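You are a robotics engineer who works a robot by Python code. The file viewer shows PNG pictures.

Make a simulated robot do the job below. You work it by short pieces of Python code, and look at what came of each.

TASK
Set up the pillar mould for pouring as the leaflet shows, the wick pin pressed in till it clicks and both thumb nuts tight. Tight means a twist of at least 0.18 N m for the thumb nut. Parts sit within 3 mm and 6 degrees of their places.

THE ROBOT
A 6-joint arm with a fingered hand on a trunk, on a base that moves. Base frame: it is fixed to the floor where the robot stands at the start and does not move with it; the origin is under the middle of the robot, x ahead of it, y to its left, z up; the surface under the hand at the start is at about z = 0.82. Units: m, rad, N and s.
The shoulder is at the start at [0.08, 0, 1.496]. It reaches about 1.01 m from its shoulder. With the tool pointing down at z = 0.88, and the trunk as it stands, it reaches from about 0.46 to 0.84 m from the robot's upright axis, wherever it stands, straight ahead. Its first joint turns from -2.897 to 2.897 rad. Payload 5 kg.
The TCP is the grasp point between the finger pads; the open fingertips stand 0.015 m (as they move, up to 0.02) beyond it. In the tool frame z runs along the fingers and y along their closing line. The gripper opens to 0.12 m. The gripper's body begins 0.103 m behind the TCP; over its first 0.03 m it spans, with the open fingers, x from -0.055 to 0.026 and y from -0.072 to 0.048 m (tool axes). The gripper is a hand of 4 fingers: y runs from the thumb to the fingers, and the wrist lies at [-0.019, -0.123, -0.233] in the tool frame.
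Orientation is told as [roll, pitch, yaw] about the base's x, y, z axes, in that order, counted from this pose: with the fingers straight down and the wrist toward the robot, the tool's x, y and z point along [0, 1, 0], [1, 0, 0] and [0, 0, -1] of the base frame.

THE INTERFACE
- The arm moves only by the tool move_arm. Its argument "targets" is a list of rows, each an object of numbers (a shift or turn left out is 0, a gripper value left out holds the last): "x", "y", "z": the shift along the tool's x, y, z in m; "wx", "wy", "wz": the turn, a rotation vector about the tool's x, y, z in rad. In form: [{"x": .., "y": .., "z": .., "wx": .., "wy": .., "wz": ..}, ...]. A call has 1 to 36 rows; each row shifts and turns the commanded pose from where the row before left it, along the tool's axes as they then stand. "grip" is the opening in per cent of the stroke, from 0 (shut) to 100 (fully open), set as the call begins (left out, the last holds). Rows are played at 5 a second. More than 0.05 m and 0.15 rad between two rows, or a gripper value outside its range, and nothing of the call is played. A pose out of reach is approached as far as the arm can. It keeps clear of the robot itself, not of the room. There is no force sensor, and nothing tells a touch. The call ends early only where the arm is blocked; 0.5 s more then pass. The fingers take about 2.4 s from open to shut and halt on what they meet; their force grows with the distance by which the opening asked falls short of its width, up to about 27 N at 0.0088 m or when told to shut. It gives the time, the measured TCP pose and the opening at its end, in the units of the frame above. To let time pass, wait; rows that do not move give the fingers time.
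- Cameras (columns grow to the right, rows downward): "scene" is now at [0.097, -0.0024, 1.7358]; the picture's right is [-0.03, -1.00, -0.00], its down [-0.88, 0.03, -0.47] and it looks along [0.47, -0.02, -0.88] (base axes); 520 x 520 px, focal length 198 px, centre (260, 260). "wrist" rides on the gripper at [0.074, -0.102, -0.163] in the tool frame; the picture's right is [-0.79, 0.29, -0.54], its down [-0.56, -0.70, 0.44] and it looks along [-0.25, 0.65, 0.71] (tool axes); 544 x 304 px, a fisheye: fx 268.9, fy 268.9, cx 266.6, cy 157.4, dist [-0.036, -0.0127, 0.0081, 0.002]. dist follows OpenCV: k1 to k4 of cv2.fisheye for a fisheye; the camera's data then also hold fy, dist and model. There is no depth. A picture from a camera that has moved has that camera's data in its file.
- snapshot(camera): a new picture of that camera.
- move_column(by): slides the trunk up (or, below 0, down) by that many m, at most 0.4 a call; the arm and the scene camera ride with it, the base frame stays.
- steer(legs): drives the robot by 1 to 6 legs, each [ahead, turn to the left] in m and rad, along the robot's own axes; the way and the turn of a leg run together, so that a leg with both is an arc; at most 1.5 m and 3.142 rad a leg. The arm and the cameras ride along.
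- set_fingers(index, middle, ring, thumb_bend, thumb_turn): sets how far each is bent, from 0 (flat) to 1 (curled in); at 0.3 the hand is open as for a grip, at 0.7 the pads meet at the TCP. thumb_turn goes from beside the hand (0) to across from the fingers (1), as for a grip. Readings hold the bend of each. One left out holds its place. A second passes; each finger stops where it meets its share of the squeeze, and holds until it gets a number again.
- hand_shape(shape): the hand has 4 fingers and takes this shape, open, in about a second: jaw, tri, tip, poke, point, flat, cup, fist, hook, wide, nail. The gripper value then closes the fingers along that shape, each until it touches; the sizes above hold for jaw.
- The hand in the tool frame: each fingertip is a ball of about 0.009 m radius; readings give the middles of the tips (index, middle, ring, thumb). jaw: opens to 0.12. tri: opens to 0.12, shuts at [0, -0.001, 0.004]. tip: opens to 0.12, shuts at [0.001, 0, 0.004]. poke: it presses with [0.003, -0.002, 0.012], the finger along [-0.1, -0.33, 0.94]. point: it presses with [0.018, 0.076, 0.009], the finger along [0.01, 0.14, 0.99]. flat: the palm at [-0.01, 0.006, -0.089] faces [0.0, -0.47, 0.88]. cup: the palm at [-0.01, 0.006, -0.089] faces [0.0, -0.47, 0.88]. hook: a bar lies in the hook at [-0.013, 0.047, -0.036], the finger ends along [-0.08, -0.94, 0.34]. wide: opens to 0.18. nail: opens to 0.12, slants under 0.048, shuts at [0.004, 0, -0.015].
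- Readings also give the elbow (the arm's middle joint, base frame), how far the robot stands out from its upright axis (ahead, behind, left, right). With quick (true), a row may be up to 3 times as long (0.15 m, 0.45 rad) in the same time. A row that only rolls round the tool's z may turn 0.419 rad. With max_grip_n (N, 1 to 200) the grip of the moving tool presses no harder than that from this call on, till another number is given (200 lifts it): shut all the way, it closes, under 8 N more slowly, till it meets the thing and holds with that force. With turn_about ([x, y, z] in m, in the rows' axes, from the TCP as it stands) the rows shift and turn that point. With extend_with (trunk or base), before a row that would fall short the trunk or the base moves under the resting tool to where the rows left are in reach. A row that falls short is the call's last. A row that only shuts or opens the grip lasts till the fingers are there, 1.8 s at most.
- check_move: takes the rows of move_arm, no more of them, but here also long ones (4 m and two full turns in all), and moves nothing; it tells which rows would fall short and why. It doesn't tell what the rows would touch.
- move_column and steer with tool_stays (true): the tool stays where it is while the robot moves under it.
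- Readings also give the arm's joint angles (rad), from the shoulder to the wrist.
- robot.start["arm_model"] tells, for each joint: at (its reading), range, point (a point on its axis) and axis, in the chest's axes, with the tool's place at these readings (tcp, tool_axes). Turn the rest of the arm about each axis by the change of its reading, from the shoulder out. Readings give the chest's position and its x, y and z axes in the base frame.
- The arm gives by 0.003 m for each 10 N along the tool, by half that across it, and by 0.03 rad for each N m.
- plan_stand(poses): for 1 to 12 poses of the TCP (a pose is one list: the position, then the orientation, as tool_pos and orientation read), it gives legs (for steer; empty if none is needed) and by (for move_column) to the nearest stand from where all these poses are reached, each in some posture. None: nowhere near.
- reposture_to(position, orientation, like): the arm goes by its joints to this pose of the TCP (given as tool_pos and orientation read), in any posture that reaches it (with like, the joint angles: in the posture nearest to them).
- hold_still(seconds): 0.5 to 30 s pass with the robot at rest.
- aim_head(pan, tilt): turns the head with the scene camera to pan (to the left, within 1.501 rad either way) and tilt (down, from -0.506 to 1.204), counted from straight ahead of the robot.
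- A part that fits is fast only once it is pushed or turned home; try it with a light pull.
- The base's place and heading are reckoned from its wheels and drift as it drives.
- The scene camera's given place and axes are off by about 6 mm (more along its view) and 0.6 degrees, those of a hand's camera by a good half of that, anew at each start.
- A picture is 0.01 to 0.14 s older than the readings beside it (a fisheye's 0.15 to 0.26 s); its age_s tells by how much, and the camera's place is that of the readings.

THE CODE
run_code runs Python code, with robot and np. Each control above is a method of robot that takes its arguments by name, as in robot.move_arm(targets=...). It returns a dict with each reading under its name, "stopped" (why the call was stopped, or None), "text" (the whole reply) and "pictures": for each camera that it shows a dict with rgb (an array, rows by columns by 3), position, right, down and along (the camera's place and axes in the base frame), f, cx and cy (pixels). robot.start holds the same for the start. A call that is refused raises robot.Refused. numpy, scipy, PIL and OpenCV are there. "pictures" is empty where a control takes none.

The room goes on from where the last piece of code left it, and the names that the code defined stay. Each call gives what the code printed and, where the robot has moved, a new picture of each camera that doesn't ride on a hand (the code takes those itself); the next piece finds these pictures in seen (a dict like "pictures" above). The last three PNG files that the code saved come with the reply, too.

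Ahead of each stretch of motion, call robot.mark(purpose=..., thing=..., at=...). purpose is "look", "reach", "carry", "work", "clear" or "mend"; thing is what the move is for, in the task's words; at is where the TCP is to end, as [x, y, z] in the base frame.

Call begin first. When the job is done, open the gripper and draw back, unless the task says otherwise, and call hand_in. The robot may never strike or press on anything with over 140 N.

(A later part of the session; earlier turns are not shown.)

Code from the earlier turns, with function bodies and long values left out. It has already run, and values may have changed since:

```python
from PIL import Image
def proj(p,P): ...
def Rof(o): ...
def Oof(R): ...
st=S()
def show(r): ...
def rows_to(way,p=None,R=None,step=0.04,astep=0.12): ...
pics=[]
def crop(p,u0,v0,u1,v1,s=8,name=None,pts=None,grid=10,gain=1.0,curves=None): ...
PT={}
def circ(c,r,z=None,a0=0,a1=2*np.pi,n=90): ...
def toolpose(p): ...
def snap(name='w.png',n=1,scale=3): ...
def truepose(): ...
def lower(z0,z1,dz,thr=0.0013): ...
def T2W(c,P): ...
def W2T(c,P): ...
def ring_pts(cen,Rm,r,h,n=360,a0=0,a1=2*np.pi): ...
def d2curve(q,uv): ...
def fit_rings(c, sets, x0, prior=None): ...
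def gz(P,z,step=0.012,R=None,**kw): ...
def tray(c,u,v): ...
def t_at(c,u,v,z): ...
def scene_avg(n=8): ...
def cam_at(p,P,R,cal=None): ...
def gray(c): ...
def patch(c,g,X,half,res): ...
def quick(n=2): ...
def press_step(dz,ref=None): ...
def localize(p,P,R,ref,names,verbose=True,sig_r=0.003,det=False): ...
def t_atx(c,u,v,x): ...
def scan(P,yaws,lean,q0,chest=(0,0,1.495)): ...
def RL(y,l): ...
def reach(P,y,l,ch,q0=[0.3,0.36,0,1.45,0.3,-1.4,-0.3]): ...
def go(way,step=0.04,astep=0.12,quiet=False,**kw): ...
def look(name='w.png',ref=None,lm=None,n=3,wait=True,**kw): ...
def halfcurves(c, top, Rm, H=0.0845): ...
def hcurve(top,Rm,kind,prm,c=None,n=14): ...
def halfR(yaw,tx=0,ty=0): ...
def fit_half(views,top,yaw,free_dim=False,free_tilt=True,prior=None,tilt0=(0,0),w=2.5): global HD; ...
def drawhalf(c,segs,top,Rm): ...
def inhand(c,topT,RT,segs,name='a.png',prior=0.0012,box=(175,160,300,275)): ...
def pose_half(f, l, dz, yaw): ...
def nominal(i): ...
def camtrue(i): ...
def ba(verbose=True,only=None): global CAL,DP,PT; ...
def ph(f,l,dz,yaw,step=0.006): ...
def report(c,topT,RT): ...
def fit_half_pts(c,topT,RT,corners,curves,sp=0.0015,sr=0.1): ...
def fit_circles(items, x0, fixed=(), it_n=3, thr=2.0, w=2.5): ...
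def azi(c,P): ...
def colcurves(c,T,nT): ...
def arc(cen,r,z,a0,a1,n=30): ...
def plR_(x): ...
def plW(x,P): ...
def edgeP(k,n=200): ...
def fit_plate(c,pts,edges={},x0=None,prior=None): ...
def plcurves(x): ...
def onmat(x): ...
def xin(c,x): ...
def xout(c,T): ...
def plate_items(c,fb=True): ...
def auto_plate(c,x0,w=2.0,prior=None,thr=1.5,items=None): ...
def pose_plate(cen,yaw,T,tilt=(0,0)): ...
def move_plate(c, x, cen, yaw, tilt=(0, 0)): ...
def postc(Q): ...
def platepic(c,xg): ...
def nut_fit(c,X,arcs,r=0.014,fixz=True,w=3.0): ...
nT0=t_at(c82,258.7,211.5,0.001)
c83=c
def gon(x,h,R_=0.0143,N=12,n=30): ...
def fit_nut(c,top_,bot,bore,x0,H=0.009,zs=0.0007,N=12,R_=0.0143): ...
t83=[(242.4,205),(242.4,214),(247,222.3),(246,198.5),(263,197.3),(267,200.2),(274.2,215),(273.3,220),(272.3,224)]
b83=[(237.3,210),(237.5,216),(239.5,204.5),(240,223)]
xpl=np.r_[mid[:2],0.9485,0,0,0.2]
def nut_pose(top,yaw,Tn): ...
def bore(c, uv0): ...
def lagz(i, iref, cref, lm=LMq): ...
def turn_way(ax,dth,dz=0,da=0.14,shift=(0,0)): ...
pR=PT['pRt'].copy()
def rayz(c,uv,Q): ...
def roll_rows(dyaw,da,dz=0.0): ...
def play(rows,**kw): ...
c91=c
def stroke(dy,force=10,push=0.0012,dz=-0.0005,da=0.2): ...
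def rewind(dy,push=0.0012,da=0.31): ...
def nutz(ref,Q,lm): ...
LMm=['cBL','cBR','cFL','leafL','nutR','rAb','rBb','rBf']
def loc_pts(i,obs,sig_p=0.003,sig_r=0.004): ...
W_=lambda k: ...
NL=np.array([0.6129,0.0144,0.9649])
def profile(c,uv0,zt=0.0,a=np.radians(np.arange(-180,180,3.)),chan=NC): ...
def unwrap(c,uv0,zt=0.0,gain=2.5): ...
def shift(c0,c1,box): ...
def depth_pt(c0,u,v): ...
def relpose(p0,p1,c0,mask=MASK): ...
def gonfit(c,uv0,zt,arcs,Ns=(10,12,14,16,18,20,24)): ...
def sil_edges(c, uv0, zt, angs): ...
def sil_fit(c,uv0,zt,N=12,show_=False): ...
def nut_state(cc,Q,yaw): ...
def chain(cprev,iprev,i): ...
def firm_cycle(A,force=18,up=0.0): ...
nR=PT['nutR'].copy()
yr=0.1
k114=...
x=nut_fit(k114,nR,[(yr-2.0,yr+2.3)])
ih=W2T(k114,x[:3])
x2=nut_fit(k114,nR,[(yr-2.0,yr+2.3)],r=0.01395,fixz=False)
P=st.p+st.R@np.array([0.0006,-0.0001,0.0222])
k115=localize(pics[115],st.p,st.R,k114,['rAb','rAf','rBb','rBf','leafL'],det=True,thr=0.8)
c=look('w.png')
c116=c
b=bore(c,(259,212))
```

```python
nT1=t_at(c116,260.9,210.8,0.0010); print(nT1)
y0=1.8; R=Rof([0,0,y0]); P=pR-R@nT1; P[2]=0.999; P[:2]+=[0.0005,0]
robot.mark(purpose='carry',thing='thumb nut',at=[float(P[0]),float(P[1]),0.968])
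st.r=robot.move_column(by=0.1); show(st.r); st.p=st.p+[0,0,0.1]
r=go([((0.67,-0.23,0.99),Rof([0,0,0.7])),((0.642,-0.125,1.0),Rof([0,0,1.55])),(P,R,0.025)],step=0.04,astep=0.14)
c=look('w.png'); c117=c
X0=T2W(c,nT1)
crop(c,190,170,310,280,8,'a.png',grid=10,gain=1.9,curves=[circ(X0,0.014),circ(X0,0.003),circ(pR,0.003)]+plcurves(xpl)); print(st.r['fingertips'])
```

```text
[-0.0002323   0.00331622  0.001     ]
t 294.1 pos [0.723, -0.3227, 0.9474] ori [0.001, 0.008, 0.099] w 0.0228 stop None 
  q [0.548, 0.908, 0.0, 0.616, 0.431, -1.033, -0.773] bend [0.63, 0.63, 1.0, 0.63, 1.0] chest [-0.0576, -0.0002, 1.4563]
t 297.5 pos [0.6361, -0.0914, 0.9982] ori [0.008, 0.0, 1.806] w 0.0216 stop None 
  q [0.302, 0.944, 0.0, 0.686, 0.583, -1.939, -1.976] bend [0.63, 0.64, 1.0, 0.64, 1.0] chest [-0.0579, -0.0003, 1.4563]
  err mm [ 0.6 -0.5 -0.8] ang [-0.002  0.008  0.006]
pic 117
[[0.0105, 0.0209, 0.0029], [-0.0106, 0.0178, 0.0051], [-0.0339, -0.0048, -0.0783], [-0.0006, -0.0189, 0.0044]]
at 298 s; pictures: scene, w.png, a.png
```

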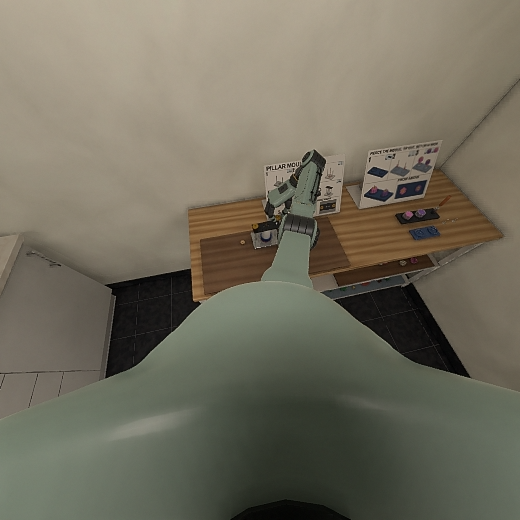

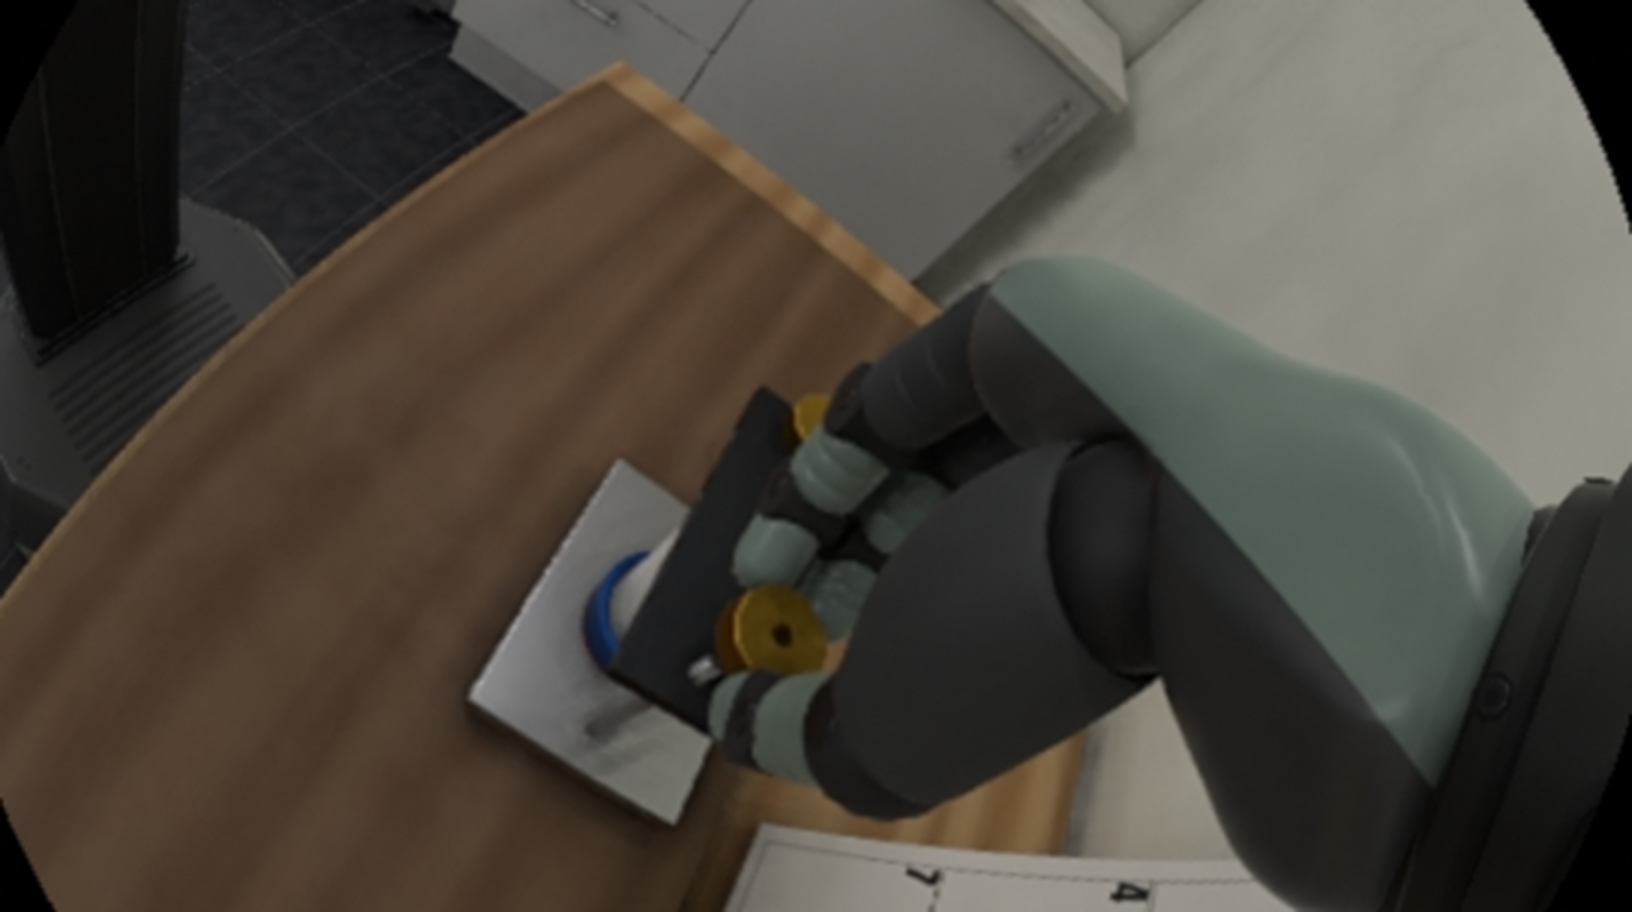

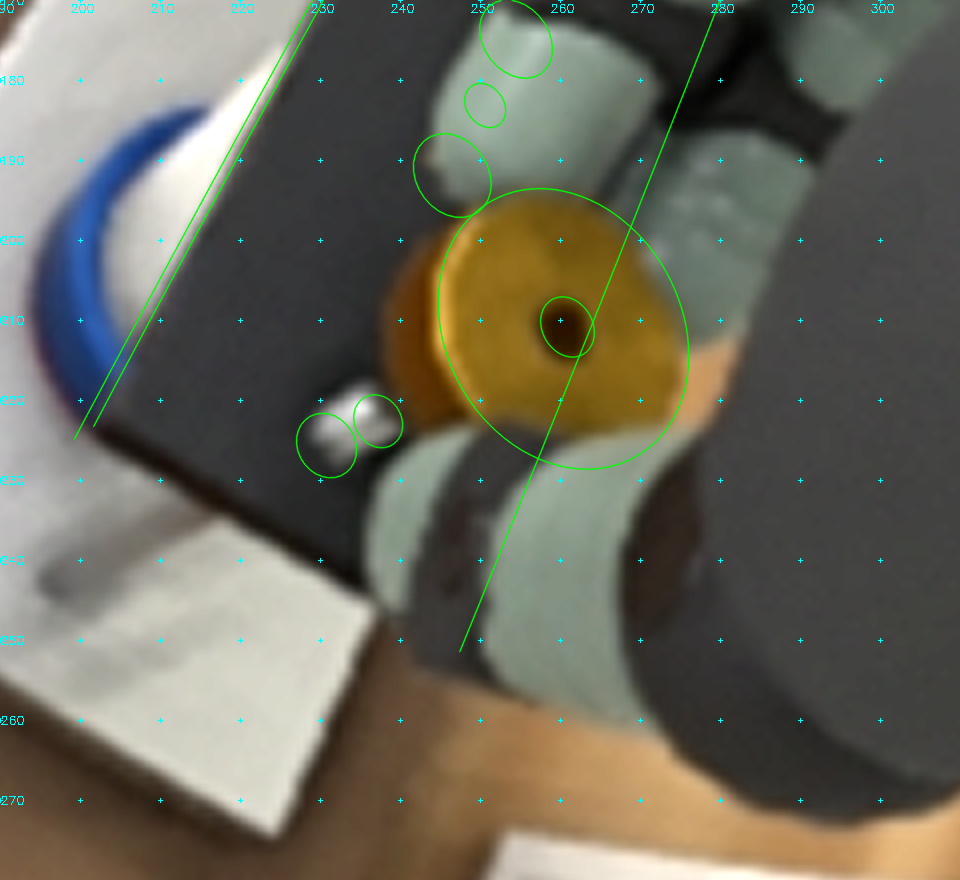

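```python
crop(c117,145,115,285,285,6,'a.png',grid=5,gain=1.5,pts=[PT[k] for k in ['cFL','cFR','cBR','leafL','pRb']]+[W_('FL'),W_('FR')]);
a=crop(c83,220,210,245,235,20,None,grid=5,gain=2.0); b=crop(c117,220,210,245,235,20,None,grid=5,gain=2.0)
Image.fromarray(np.hstack([a,b])).save('b.png')
crop(c117,232,188,282,235,16,'c.png',grid=5,gain=2.2);
```

```text
at 298 s; pictures: a.png, b.png, c.png
```

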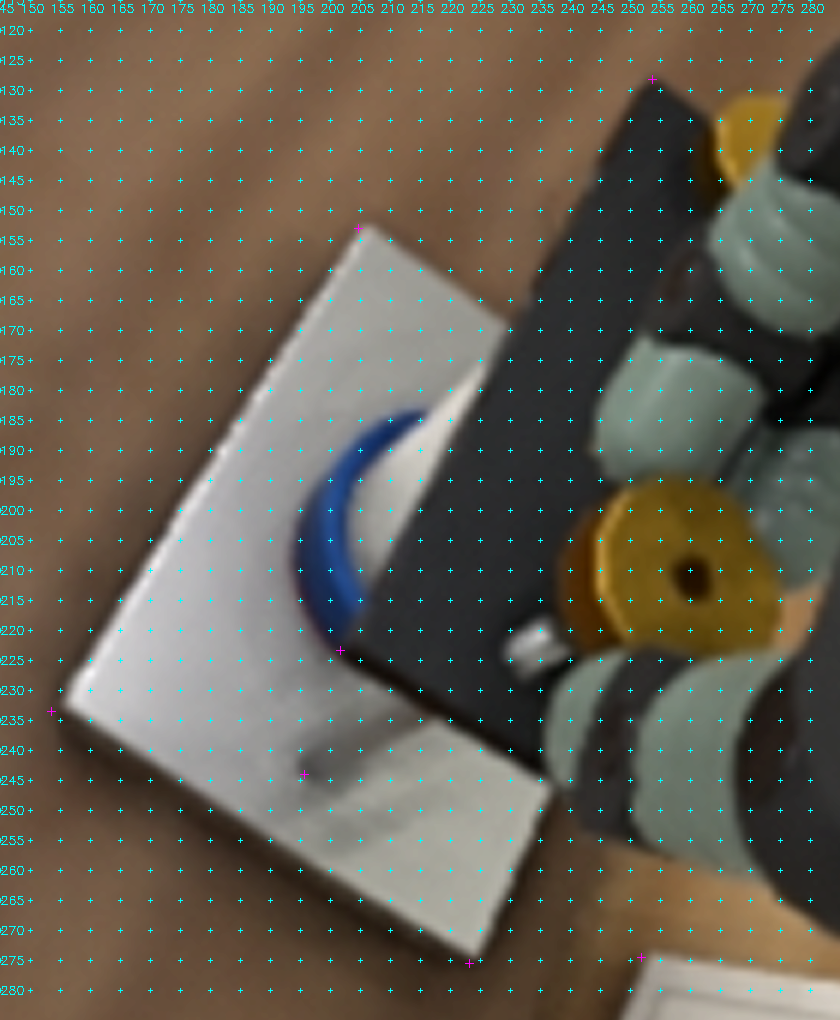

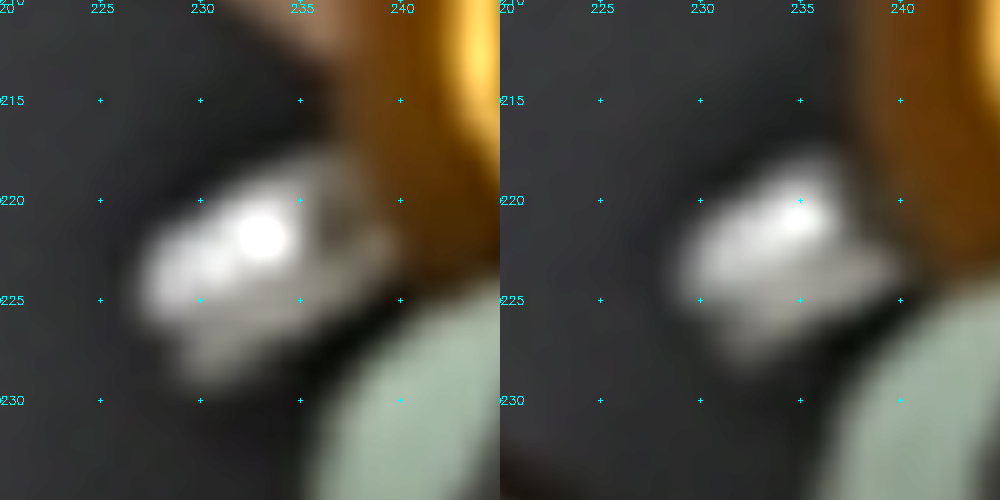

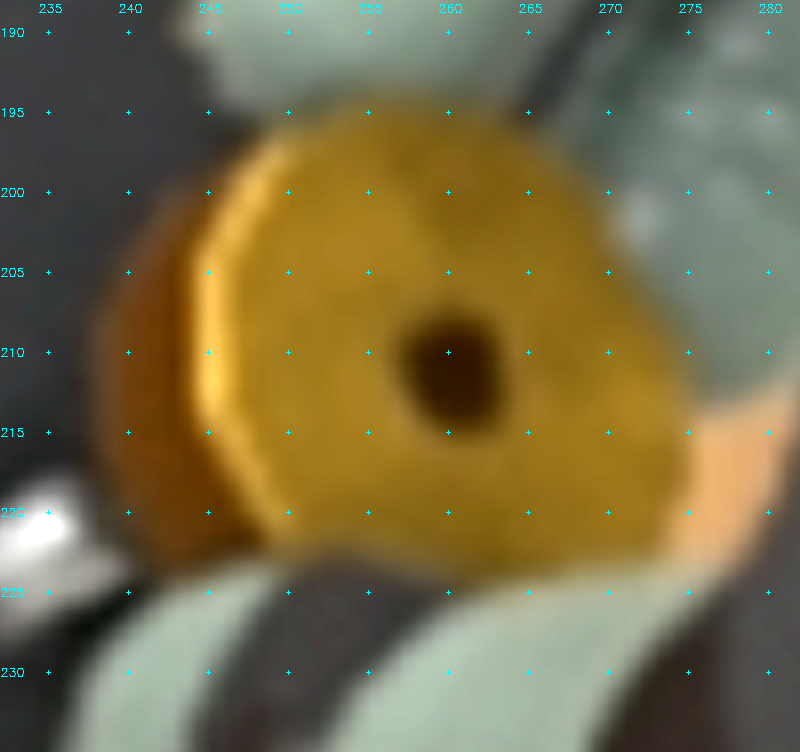

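```python
k117=loc_pts(117,[(PT['cFL'],(206,152)),(PT['cFR'],(155.3,232.6)),(PT['cBR'],(224.7,274.6)),(PT['leafL'],(253.2,273.7)),(pR,(238.1,220.6))])
t117=[(244,204),(244,212.7),(248.5,197),(248.7,221.5),(256,193.7),(264,196),(275.3,214),(275,217.5),(273.3,222)]; b117=[(237.8,209),(238,216),(240.3,202.5),(242,223.5)]
for H in (0.0085,0.0095):
    n117=fit_nut(k117,t117,b117,(260.4,211.2),T2W(k117,nT1),H); fit_nut(c83,t83,b83,(258.8,211.4),T2W(c83,nT0),H)
print(proj(k117,W_('FR')),proj(k117,W_('FL')))
# what the nut looked like once it stood on the left post, for the bias of this fit
t91=[(241.7,205),(241.9,214),(245.5,224),(246,199.3),(256,196.3),(265,200.3),(272.8,216),(271,224),(266,230)]
crop(c91,232,188,282,235,16,'c.png',grid=5,gain=2.2,pts=t91);
```

```text
loc [ 0.44 -1.77 -0.6  -2.45  5.25  0.57] [-0.   0.3 -0.4 -0.1 -0.2 -0.1  0.1 -0.2  0.4  0.2]
[ 0.6347 -0.0907  0.9983  0.0045  0.0103 -0.02  ] cost 8.3 sd [0.    0.    0.001 0.021 0.02  0.055] inhand [0.7 2.2 0.1]
[ 0.615   0.0141  0.9959 -0.0138 -0.0705  0.0596] cost 2.6 sd [0.    0.    0.001 0.017 0.023 0.04 ] inhand [1.2 1.6 1.1]
[ 0.6349 -0.0902  0.9977  0.008   0.0048  0.4913] cost 3.3 sd [0.    0.    0.001 0.021 0.02  0.049] inhand [0.4 2.6 0.7]
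[ 0.6152  0.0146  0.9954 -0.0145 -0.0874 -0.006 ] cost 3.5 sd [0.    0.    0.001 0.017 0.022 0.042] inhand [0.9 2.  1.6]
[202.94315368 221.51000043] [254.71660976 127.07222844]
at 298 s; pictures: c.png
```

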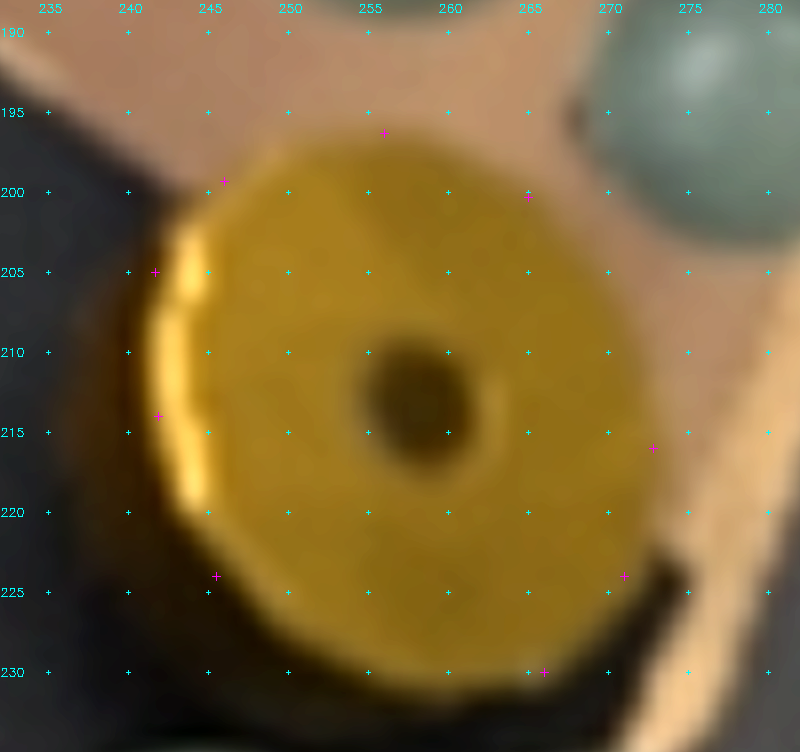

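```python
Tn2=np.array([0.0005,0.0025,0.0006])
d=np.r_[pR[:2],0.9775]-T2W(k117,Tn2)
r=go([(st.p+np.r_[d[:2],d[2]+0.009],None),(st.p+d,None,0.0045)])
LMr=['cFL','cFR','cBR','leafL','qFR']; PT['qFR']=W_('FR')
c=look('w.png',ref=k117,lm=LMr,det=True,thr=0.8,sig_p=[0.002,0.002,0.001]); k118=c
b=bore(c,(260,211)); print(b,(T2W(c,t_at(c,*b,0.0006))-pR)*1e3)
crop(c,190,170,310,280,8,'a.png',grid=10,gain=1.9,curves=[circ(pR,0.003)]+plcurves(xpl)); print(st.r['fingertips'])
```

```text
t 299.0 pos [0.6362, -0.0888, 0.978] ori [0.01, 0.0, 1.805] w 0.0216 stop None 
  q [0.298, 0.953, 0.0, 0.611, 0.571, -1.88, -2.011] bend [0.63, 0.64, 1.0, 0.64, 1.0] chest [-0.0578, 0.0001, 1.4563]
  err mm [ 1.1 -0.6 -0.7] ang [-0.002  0.01   0.005]
pic 118
  loc n=4 dP mm [-0.06 -2.05 -0.81] dR [-1.   0.7  0.3] rms px 0.12 ['cFL', 'cFR', 'cBR', 'leafL']
[260.41236455 211.30368116] [-0.1681659  -0.24146454 17.41901655]
[[0.0105, 0.0209, 0.0029], [-0.0106, 0.0178, 0.0051], [-0.0339, -0.0048, -0.0783], [-0.0006, -0.0189, 0.0044]]
at 299 s; pictures: scene, w.png, a.png
```

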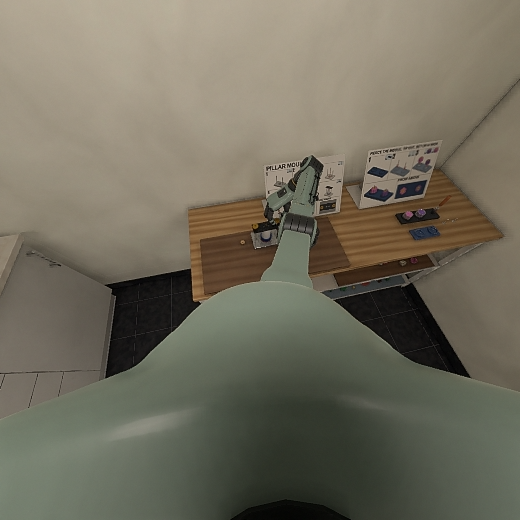

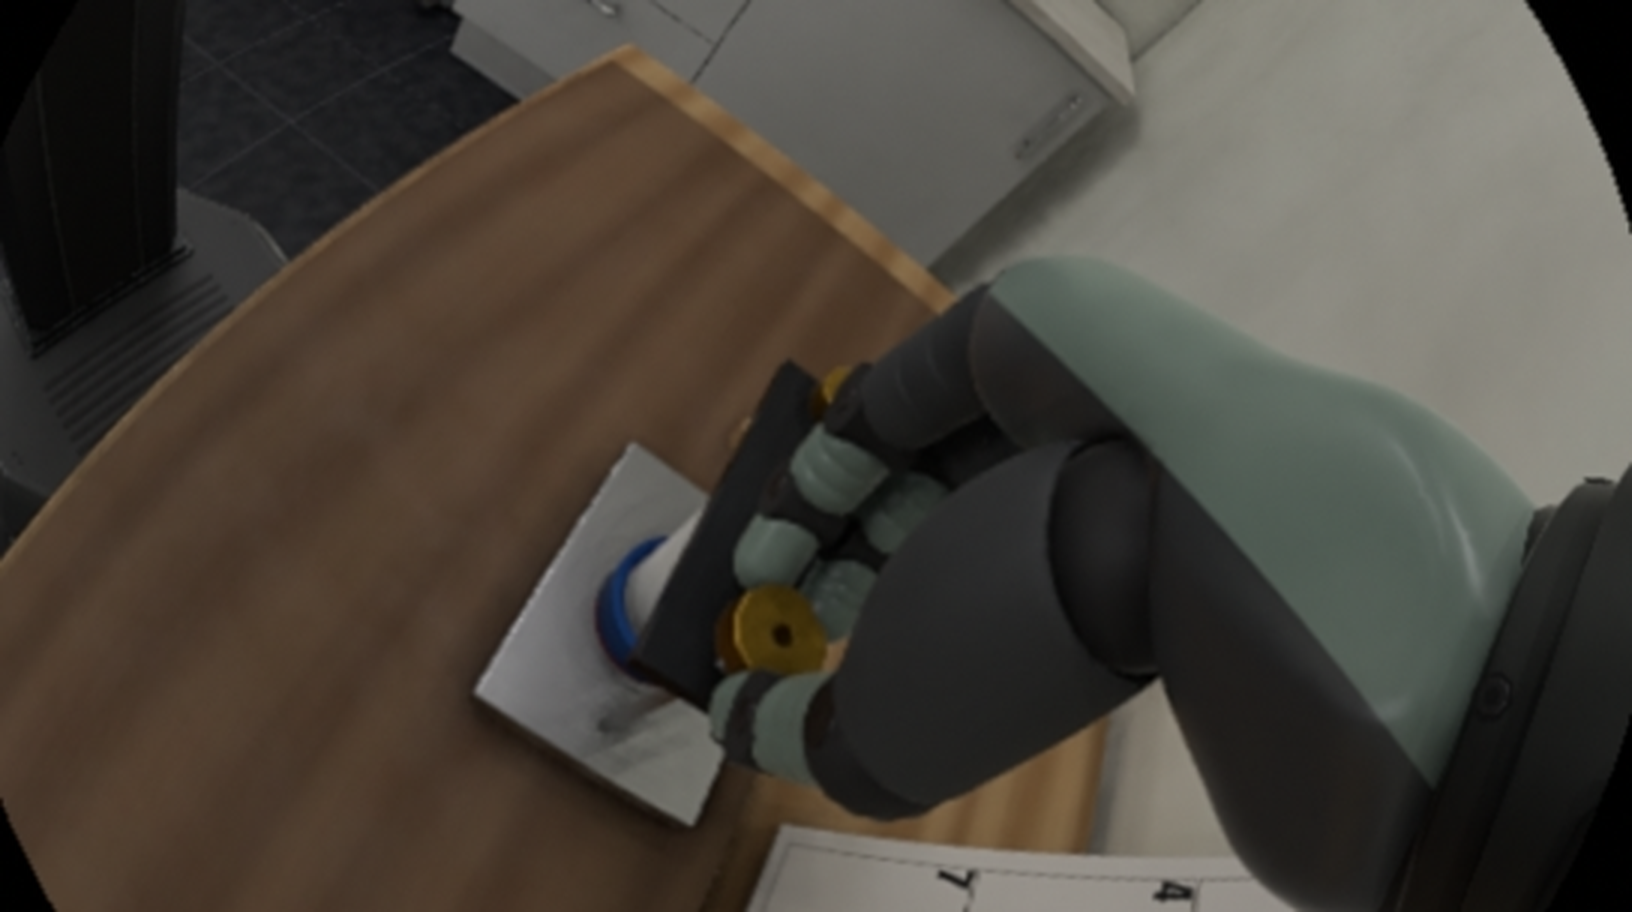

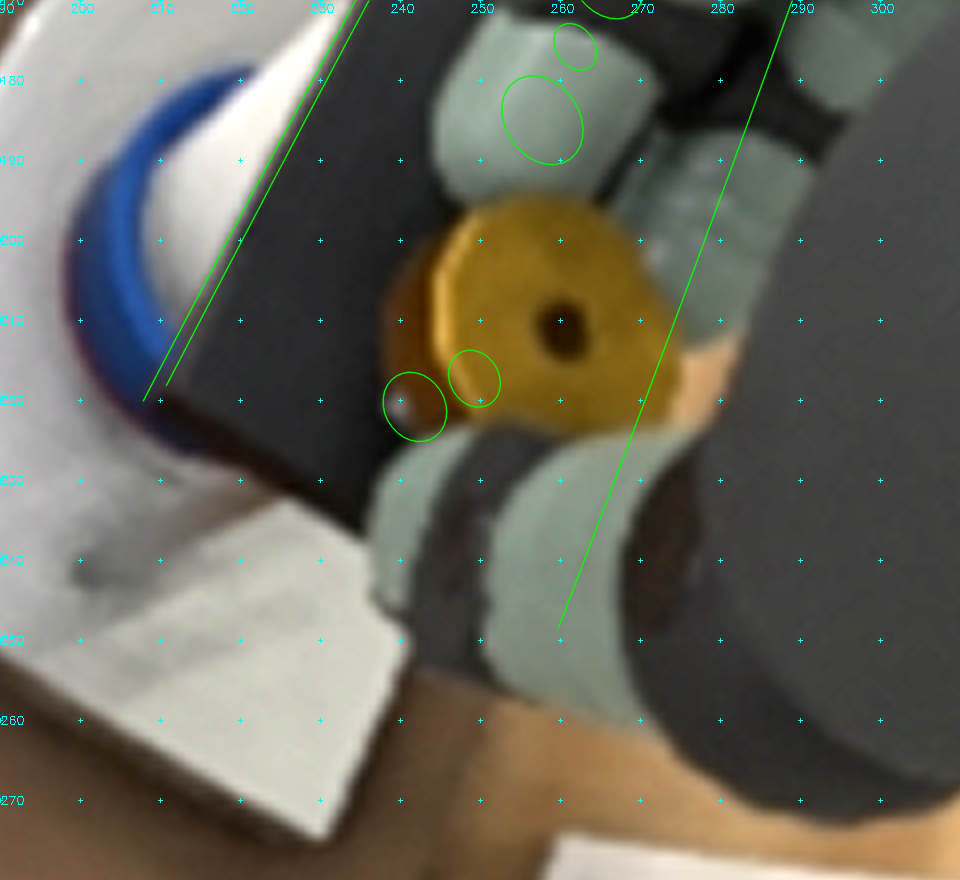

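```python
robot.mark(purpose='work',thing='thumb nut',at=[float(st.p[0]),float(st.p[1]),0.964])
r=go([(st.p+[0,0.0002,-0.0117],None)],step=0.002)
c=look('w.png',ref=k118,lm=LMr,det=True,thr=0.8,sig_p=[0.002,0.002,0.003]); k119=c
b=bore(c,(260,211)); print(b,(T2W(c,t_at(c,*b,0.0006))-pR)*1e3, rayz(c,b,pR))
crop(c,190,170,310,280,8,'a.png',grid=10,gain=1.9,curves=[circ(pR,0.003)]+plcurves(xpl)); print(st.r['fingertips'])
```

```text
t 300.8 pos [0.6355, -0.0883, 0.9676] ori [0.01, 0.0, 1.805] w 0.0216 stop None 
  q [0.298, 0.96, 0.0, 0.564, 0.565, -1.847, -2.032] bend [0.63, 0.64, 1.0, 0.64, 1.0] chest [-0.0581, 0.0002, 1.4563]
  err mm [ 0.4 -0.3  0.6] ang [-0.002  0.01   0.005]
pic 119
  loc n=5 dP mm [-0.44 -1.51  1.51] dR [-9.4  2.3 -0.5] rms px 0.26 ['cFL', 'cFR', 'cBR', 'leafL', 'qFR']
[260.12834625 210.87053166] [-0.91794201  0.59931647  8.0135207 ] (np.float64(0.968170640269981), np.float64(0.0010760789187321484))
[[0.0111, 0.0207, 0.0036], [-0.0106, 0.0178, 0.0051], [-0.0339, -0.0048, -0.0783], [-0.0006, -0.0189, 0.0044]]
at 301 s; pictures: scene, w.png, a.png
```

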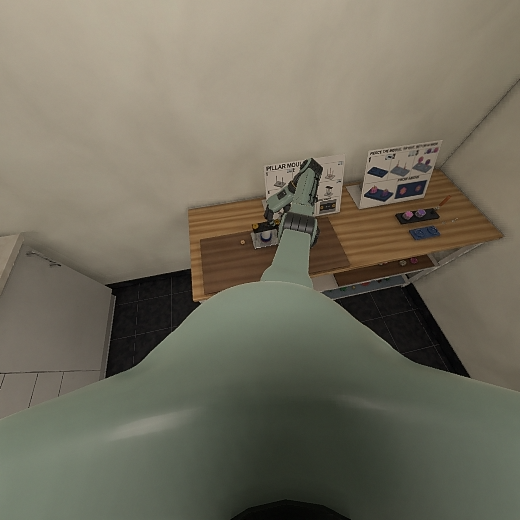

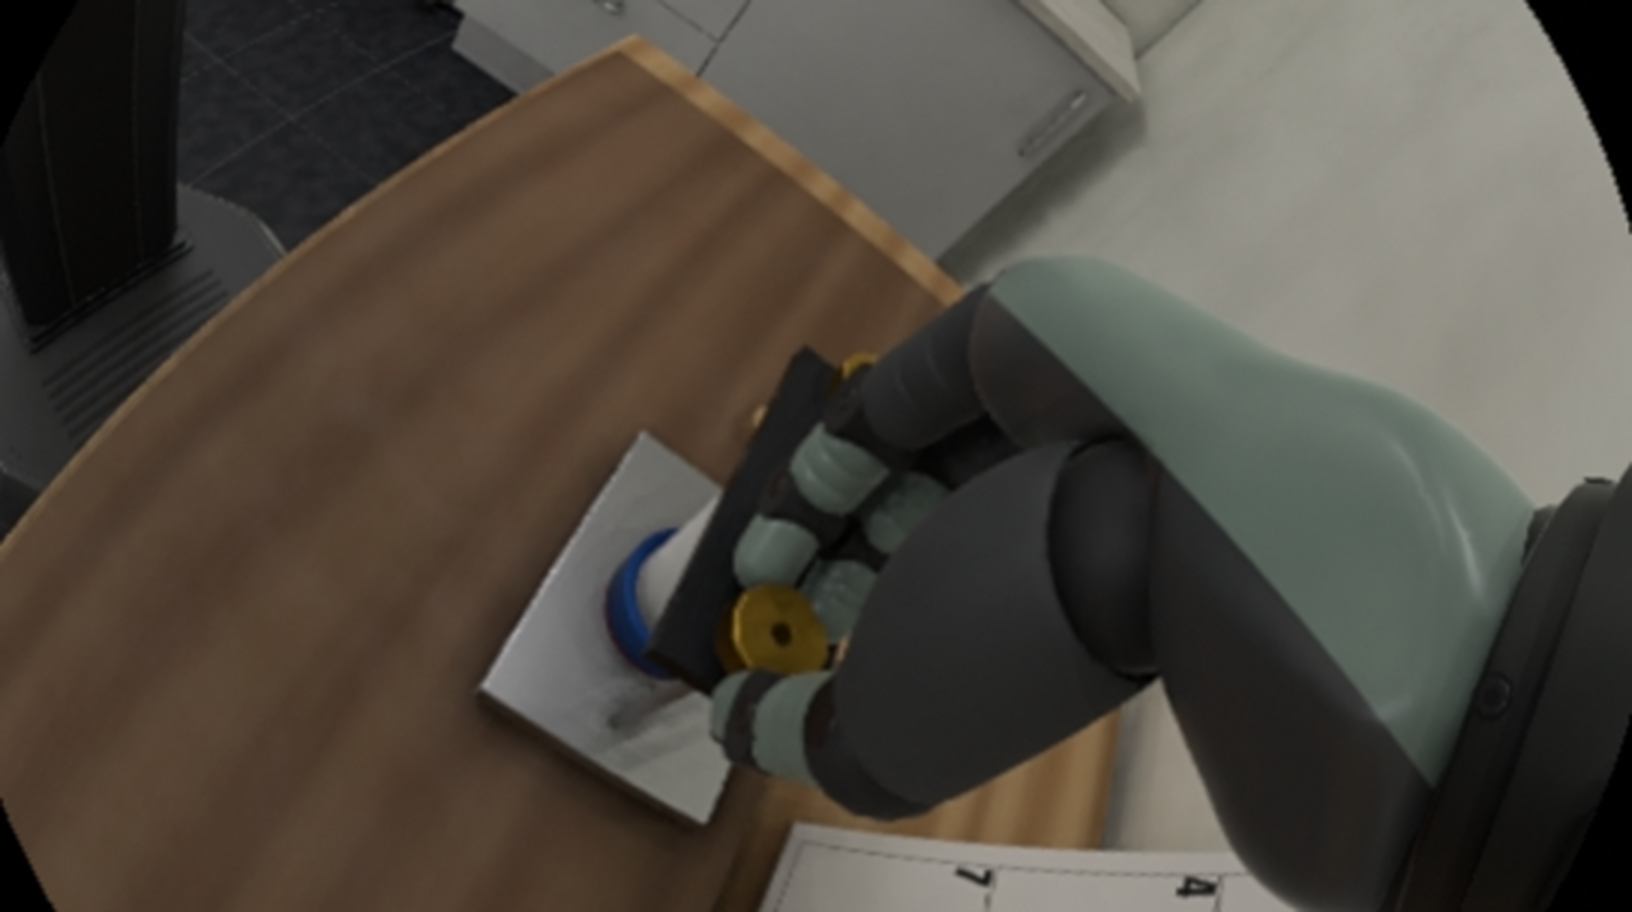

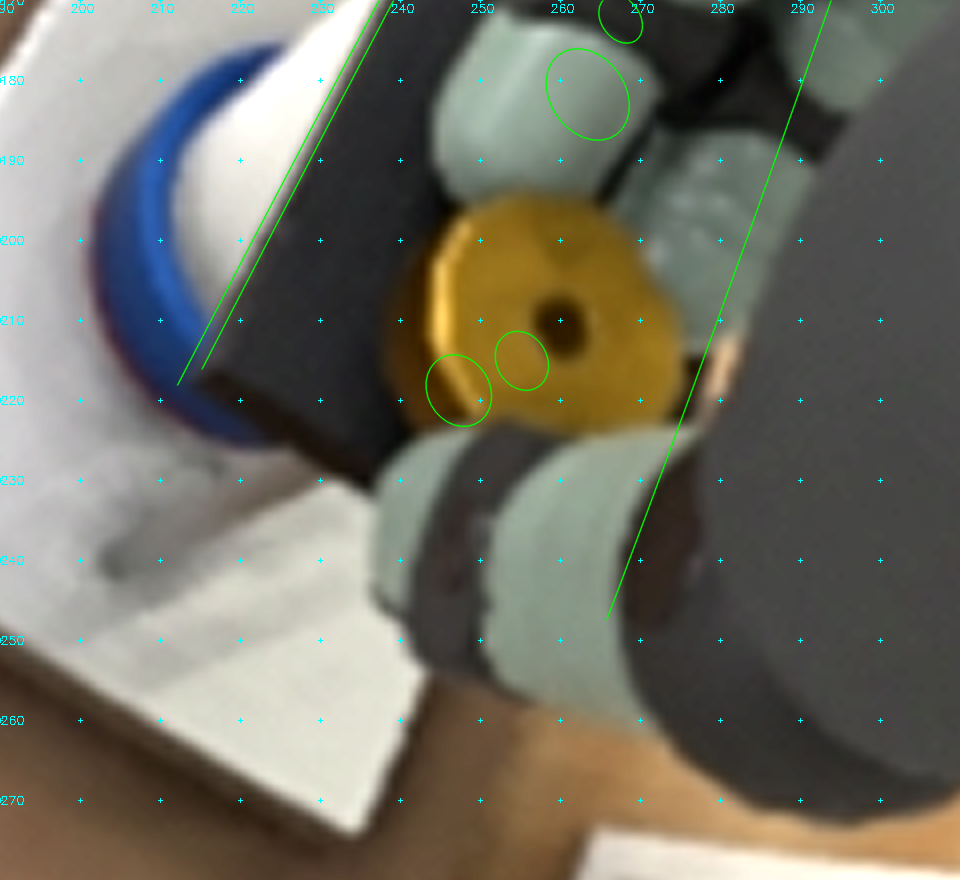

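```python
def clean(rows): return [{k:v for k,v in w.items() if abs(v)>1e-9} for w in rows]
axc=st.p+st.R@t_at(k119,*b,0.0006)
rows,_,_=rows_to(turn_way(axc,-3.6,dz=-0.0003,da=0.18,shift=(0.0002,-0.0005)),astep=0.19)
r=play(clean(rows))
c=look('w.png'); print(st.r['fingertips'],bore(c,(260,211)))
r=play([{}],grip=33,max_grip_n=200)
c=look('w.png',n=5); c121=c
crop(c,130,60,310,280,5,'a.png',grid=10,gain=1.9,curves=[circ(pR,0.003,0.967),circ(pR,0.014,0.967)]+plcurves(xpl),pts=[PT[k] for k in LMm+['cFR']]);
```

```text
t 305.7 err mm [-1.  -1.5 -0. ] ori [0.0, -0.003, -1.801] cmd yaw -1.800 w 0.0221
pic 120
[[0.0103, 0.0212, 0.0044], [-0.0118, 0.0178, 0.0052], [-0.0339, -0.0048, -0.0783], [-0.0002, -0.0185, 0.003]] [260.40614414 210.69524588]
t 307.7 err mm [-0.2  0.8 -0.4] ori [-0.005, -0.003, -1.795] cmd yaw -1.800 w 0.0405
pic 121
at 308 s; pictures: scene, w.png, a.png
```

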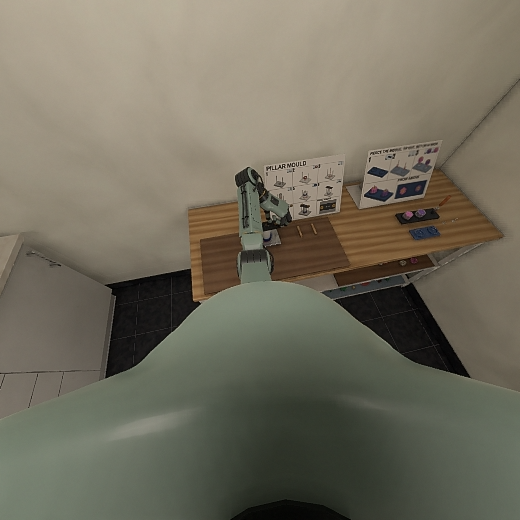

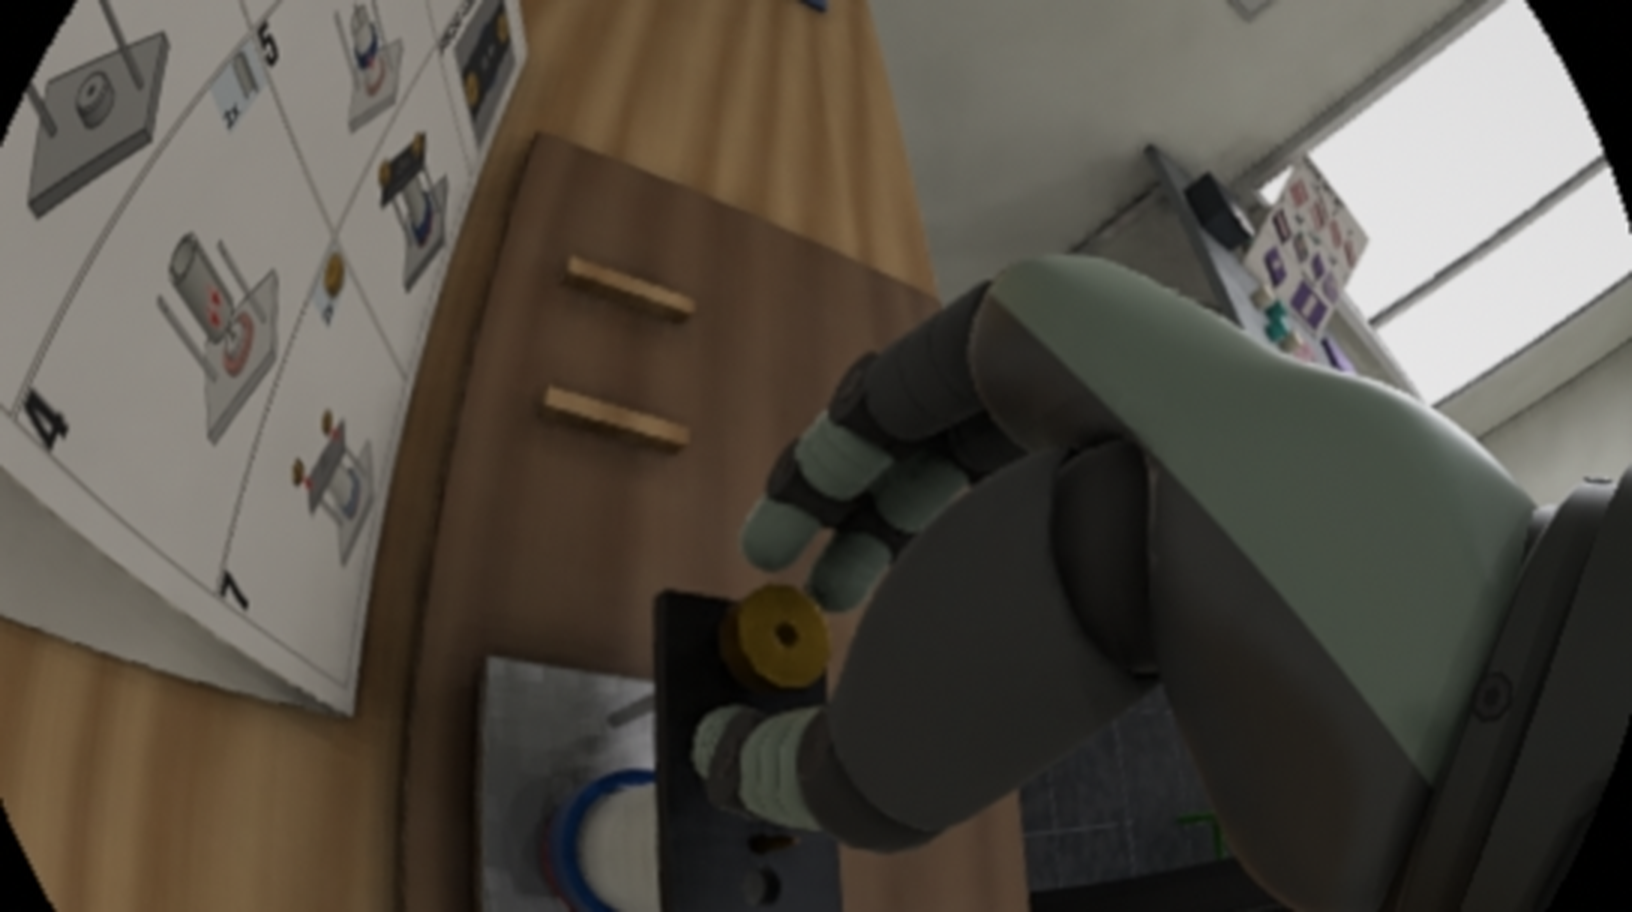

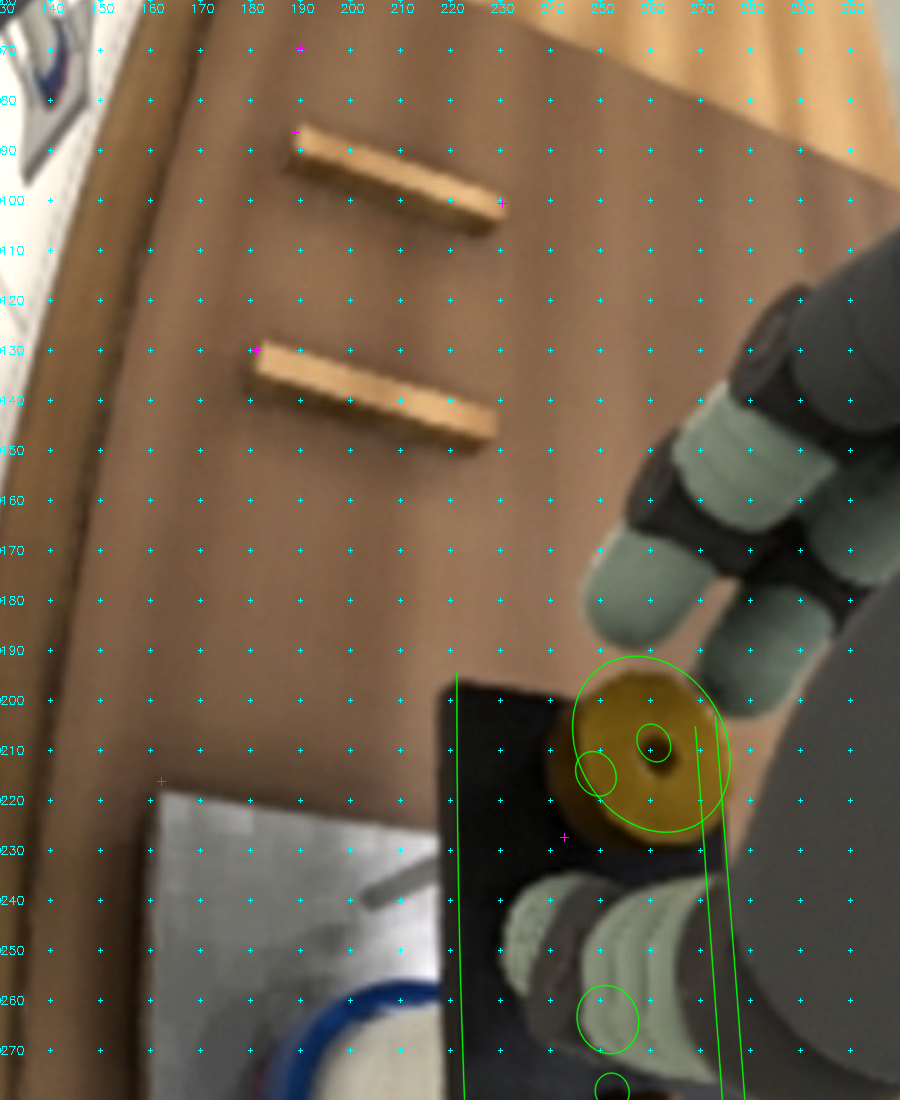

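```python
k121=loc_pts(121,[(PT['cBR'],(162.0,217.8)),(PT['rAb'],(181.7,131.0)),(PT['rAf'],(229.2,144.3)),(PT['rBb'],(189.8,87.0)),(PT['rBf'],(231.2,101.2)),(PT['leafL'],(118,238)),(W_('BR'),(221.3,195.7))])
NR=np.array([0.6340,-0.0874,0.967])
def nut_h(cc,Q,yaw):
    x=nut_fit(cc,Q,[(yaw-2.0,yaw+3.5)]); uv=proj(cc,x[:3]); z,o=rayz(cc,uv,Q); ih=W2T(cc,np.r_[Q[:2],z]); print('   uv',np.round(uv,2),'z %.4f off %.4f'%(z,o),'in tool',np.round(ih*1e3,1)); return z,ih
z,ih=nut_h(k121,NR,-1.8)
```

```text
loc [ 0.19 -1.4  -0.21  2.02 -3.81  2.35] [ 0.6 -0.5  0.  -0.2  0.   0.4 -0.3  0.  -0.1 -0.  -0.4  0.1  0.1  0.2]
[ 0.6337 -0.087   0.967   0.0138] rms 0.38 48
   uv [261.6 211.2] z 0.9670 off 0.0005 in tool [ 0.2  2.7 -0.5]
at 308 s; pictures: none, as the robot has not moved
```

```python
import inspect
Image.fromarray(pics[121]['rgb']).resize((1088,608),Image.BICUBIC).save('a.png')
crop(pics[121],200,150,360,290,s=6,name='b.png',grid=0)
print(k121['tool_pos'],Oof(k121['tool_R']),st.r['tool_pos'],st.r['orientation'],st.r['fingertips'])
print(NL,NR)
z,ih=nut_h(k121,NR,-1.8)
```

```text
[ 0.6344321  -0.08470353  0.96649603] [ 0.00325176  0.00282696 -1.79764143] [0.6339, -0.0825, 0.9662] [-0.005, -0.003, -1.795] [[0.0105, 0.028, 0.0048], [-0.012, 0.0291, 0.0048], [-0.0334, -0.0082, -0.0666], [-0.0001, -0.0302, 0.0028]]
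[0.6129 0.0144 0.9649] [ 0.634  -0.0874  0.967 ]
[ 0.6337 -0.087   0.967   0.0138] rms 0.38 48
   uv [261.6 211.2] z 0.9670 off 0.0005 in tool [ 0.2  2.7 -0.5]
at 308 s; pictures: a.png, b.png
```

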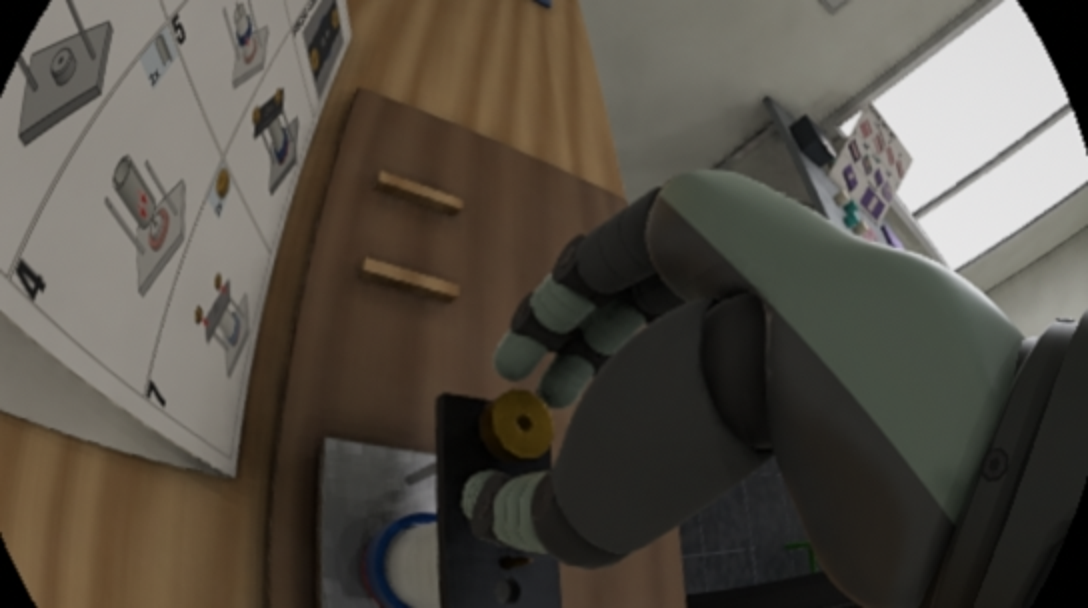

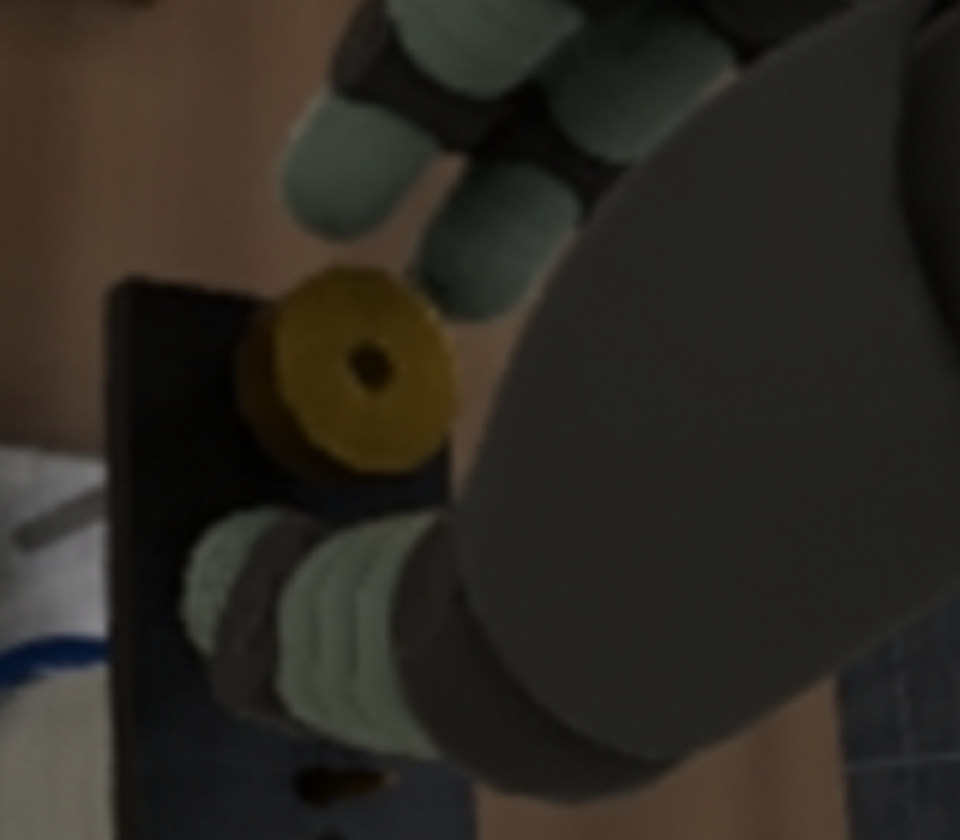

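```python
robot.mark(purpose='work',thing='thumb nut',at=[0.634,-0.087,0.966])
rows=roll_rows(3.6,0.31); rows=[dict(y=0.0019)]+rows
r=play(rows,grip=33,max_grip_n=200)
c=look('w.png',ref=k118,lm=LMr)
print(len(pics)-1,c['tool_pos'],st.p)
z,ih=nut_h(c,NR,1.8)
crop(c,200,150,360,290,s=6,name='b.png',grid=0)
```

```text
t 311.6 err mm [ 0.9 -1.1 -0.2] ori [0.002, -0.006, 1.806] cmd yaw 1.800 w 0.0399
pic 122
  loc n=5 dP mm [ 0.61 -1.09  0.77] dR [0.3 2.  1.9] rms px 0.27 
122 [ 0.63441891 -0.08624412  0.96747332] [ 0.63381351 -0.08515737  0.96670245]
[ 0.6338 -0.0876  0.967   0.0141] rms 0.23 51
   uv [258.23 214.66] z 0.9666 off 0.0001 in tool [ 0.7 -1.   0.8]
at 312 s; pictures: scene, w.png, b.png
```

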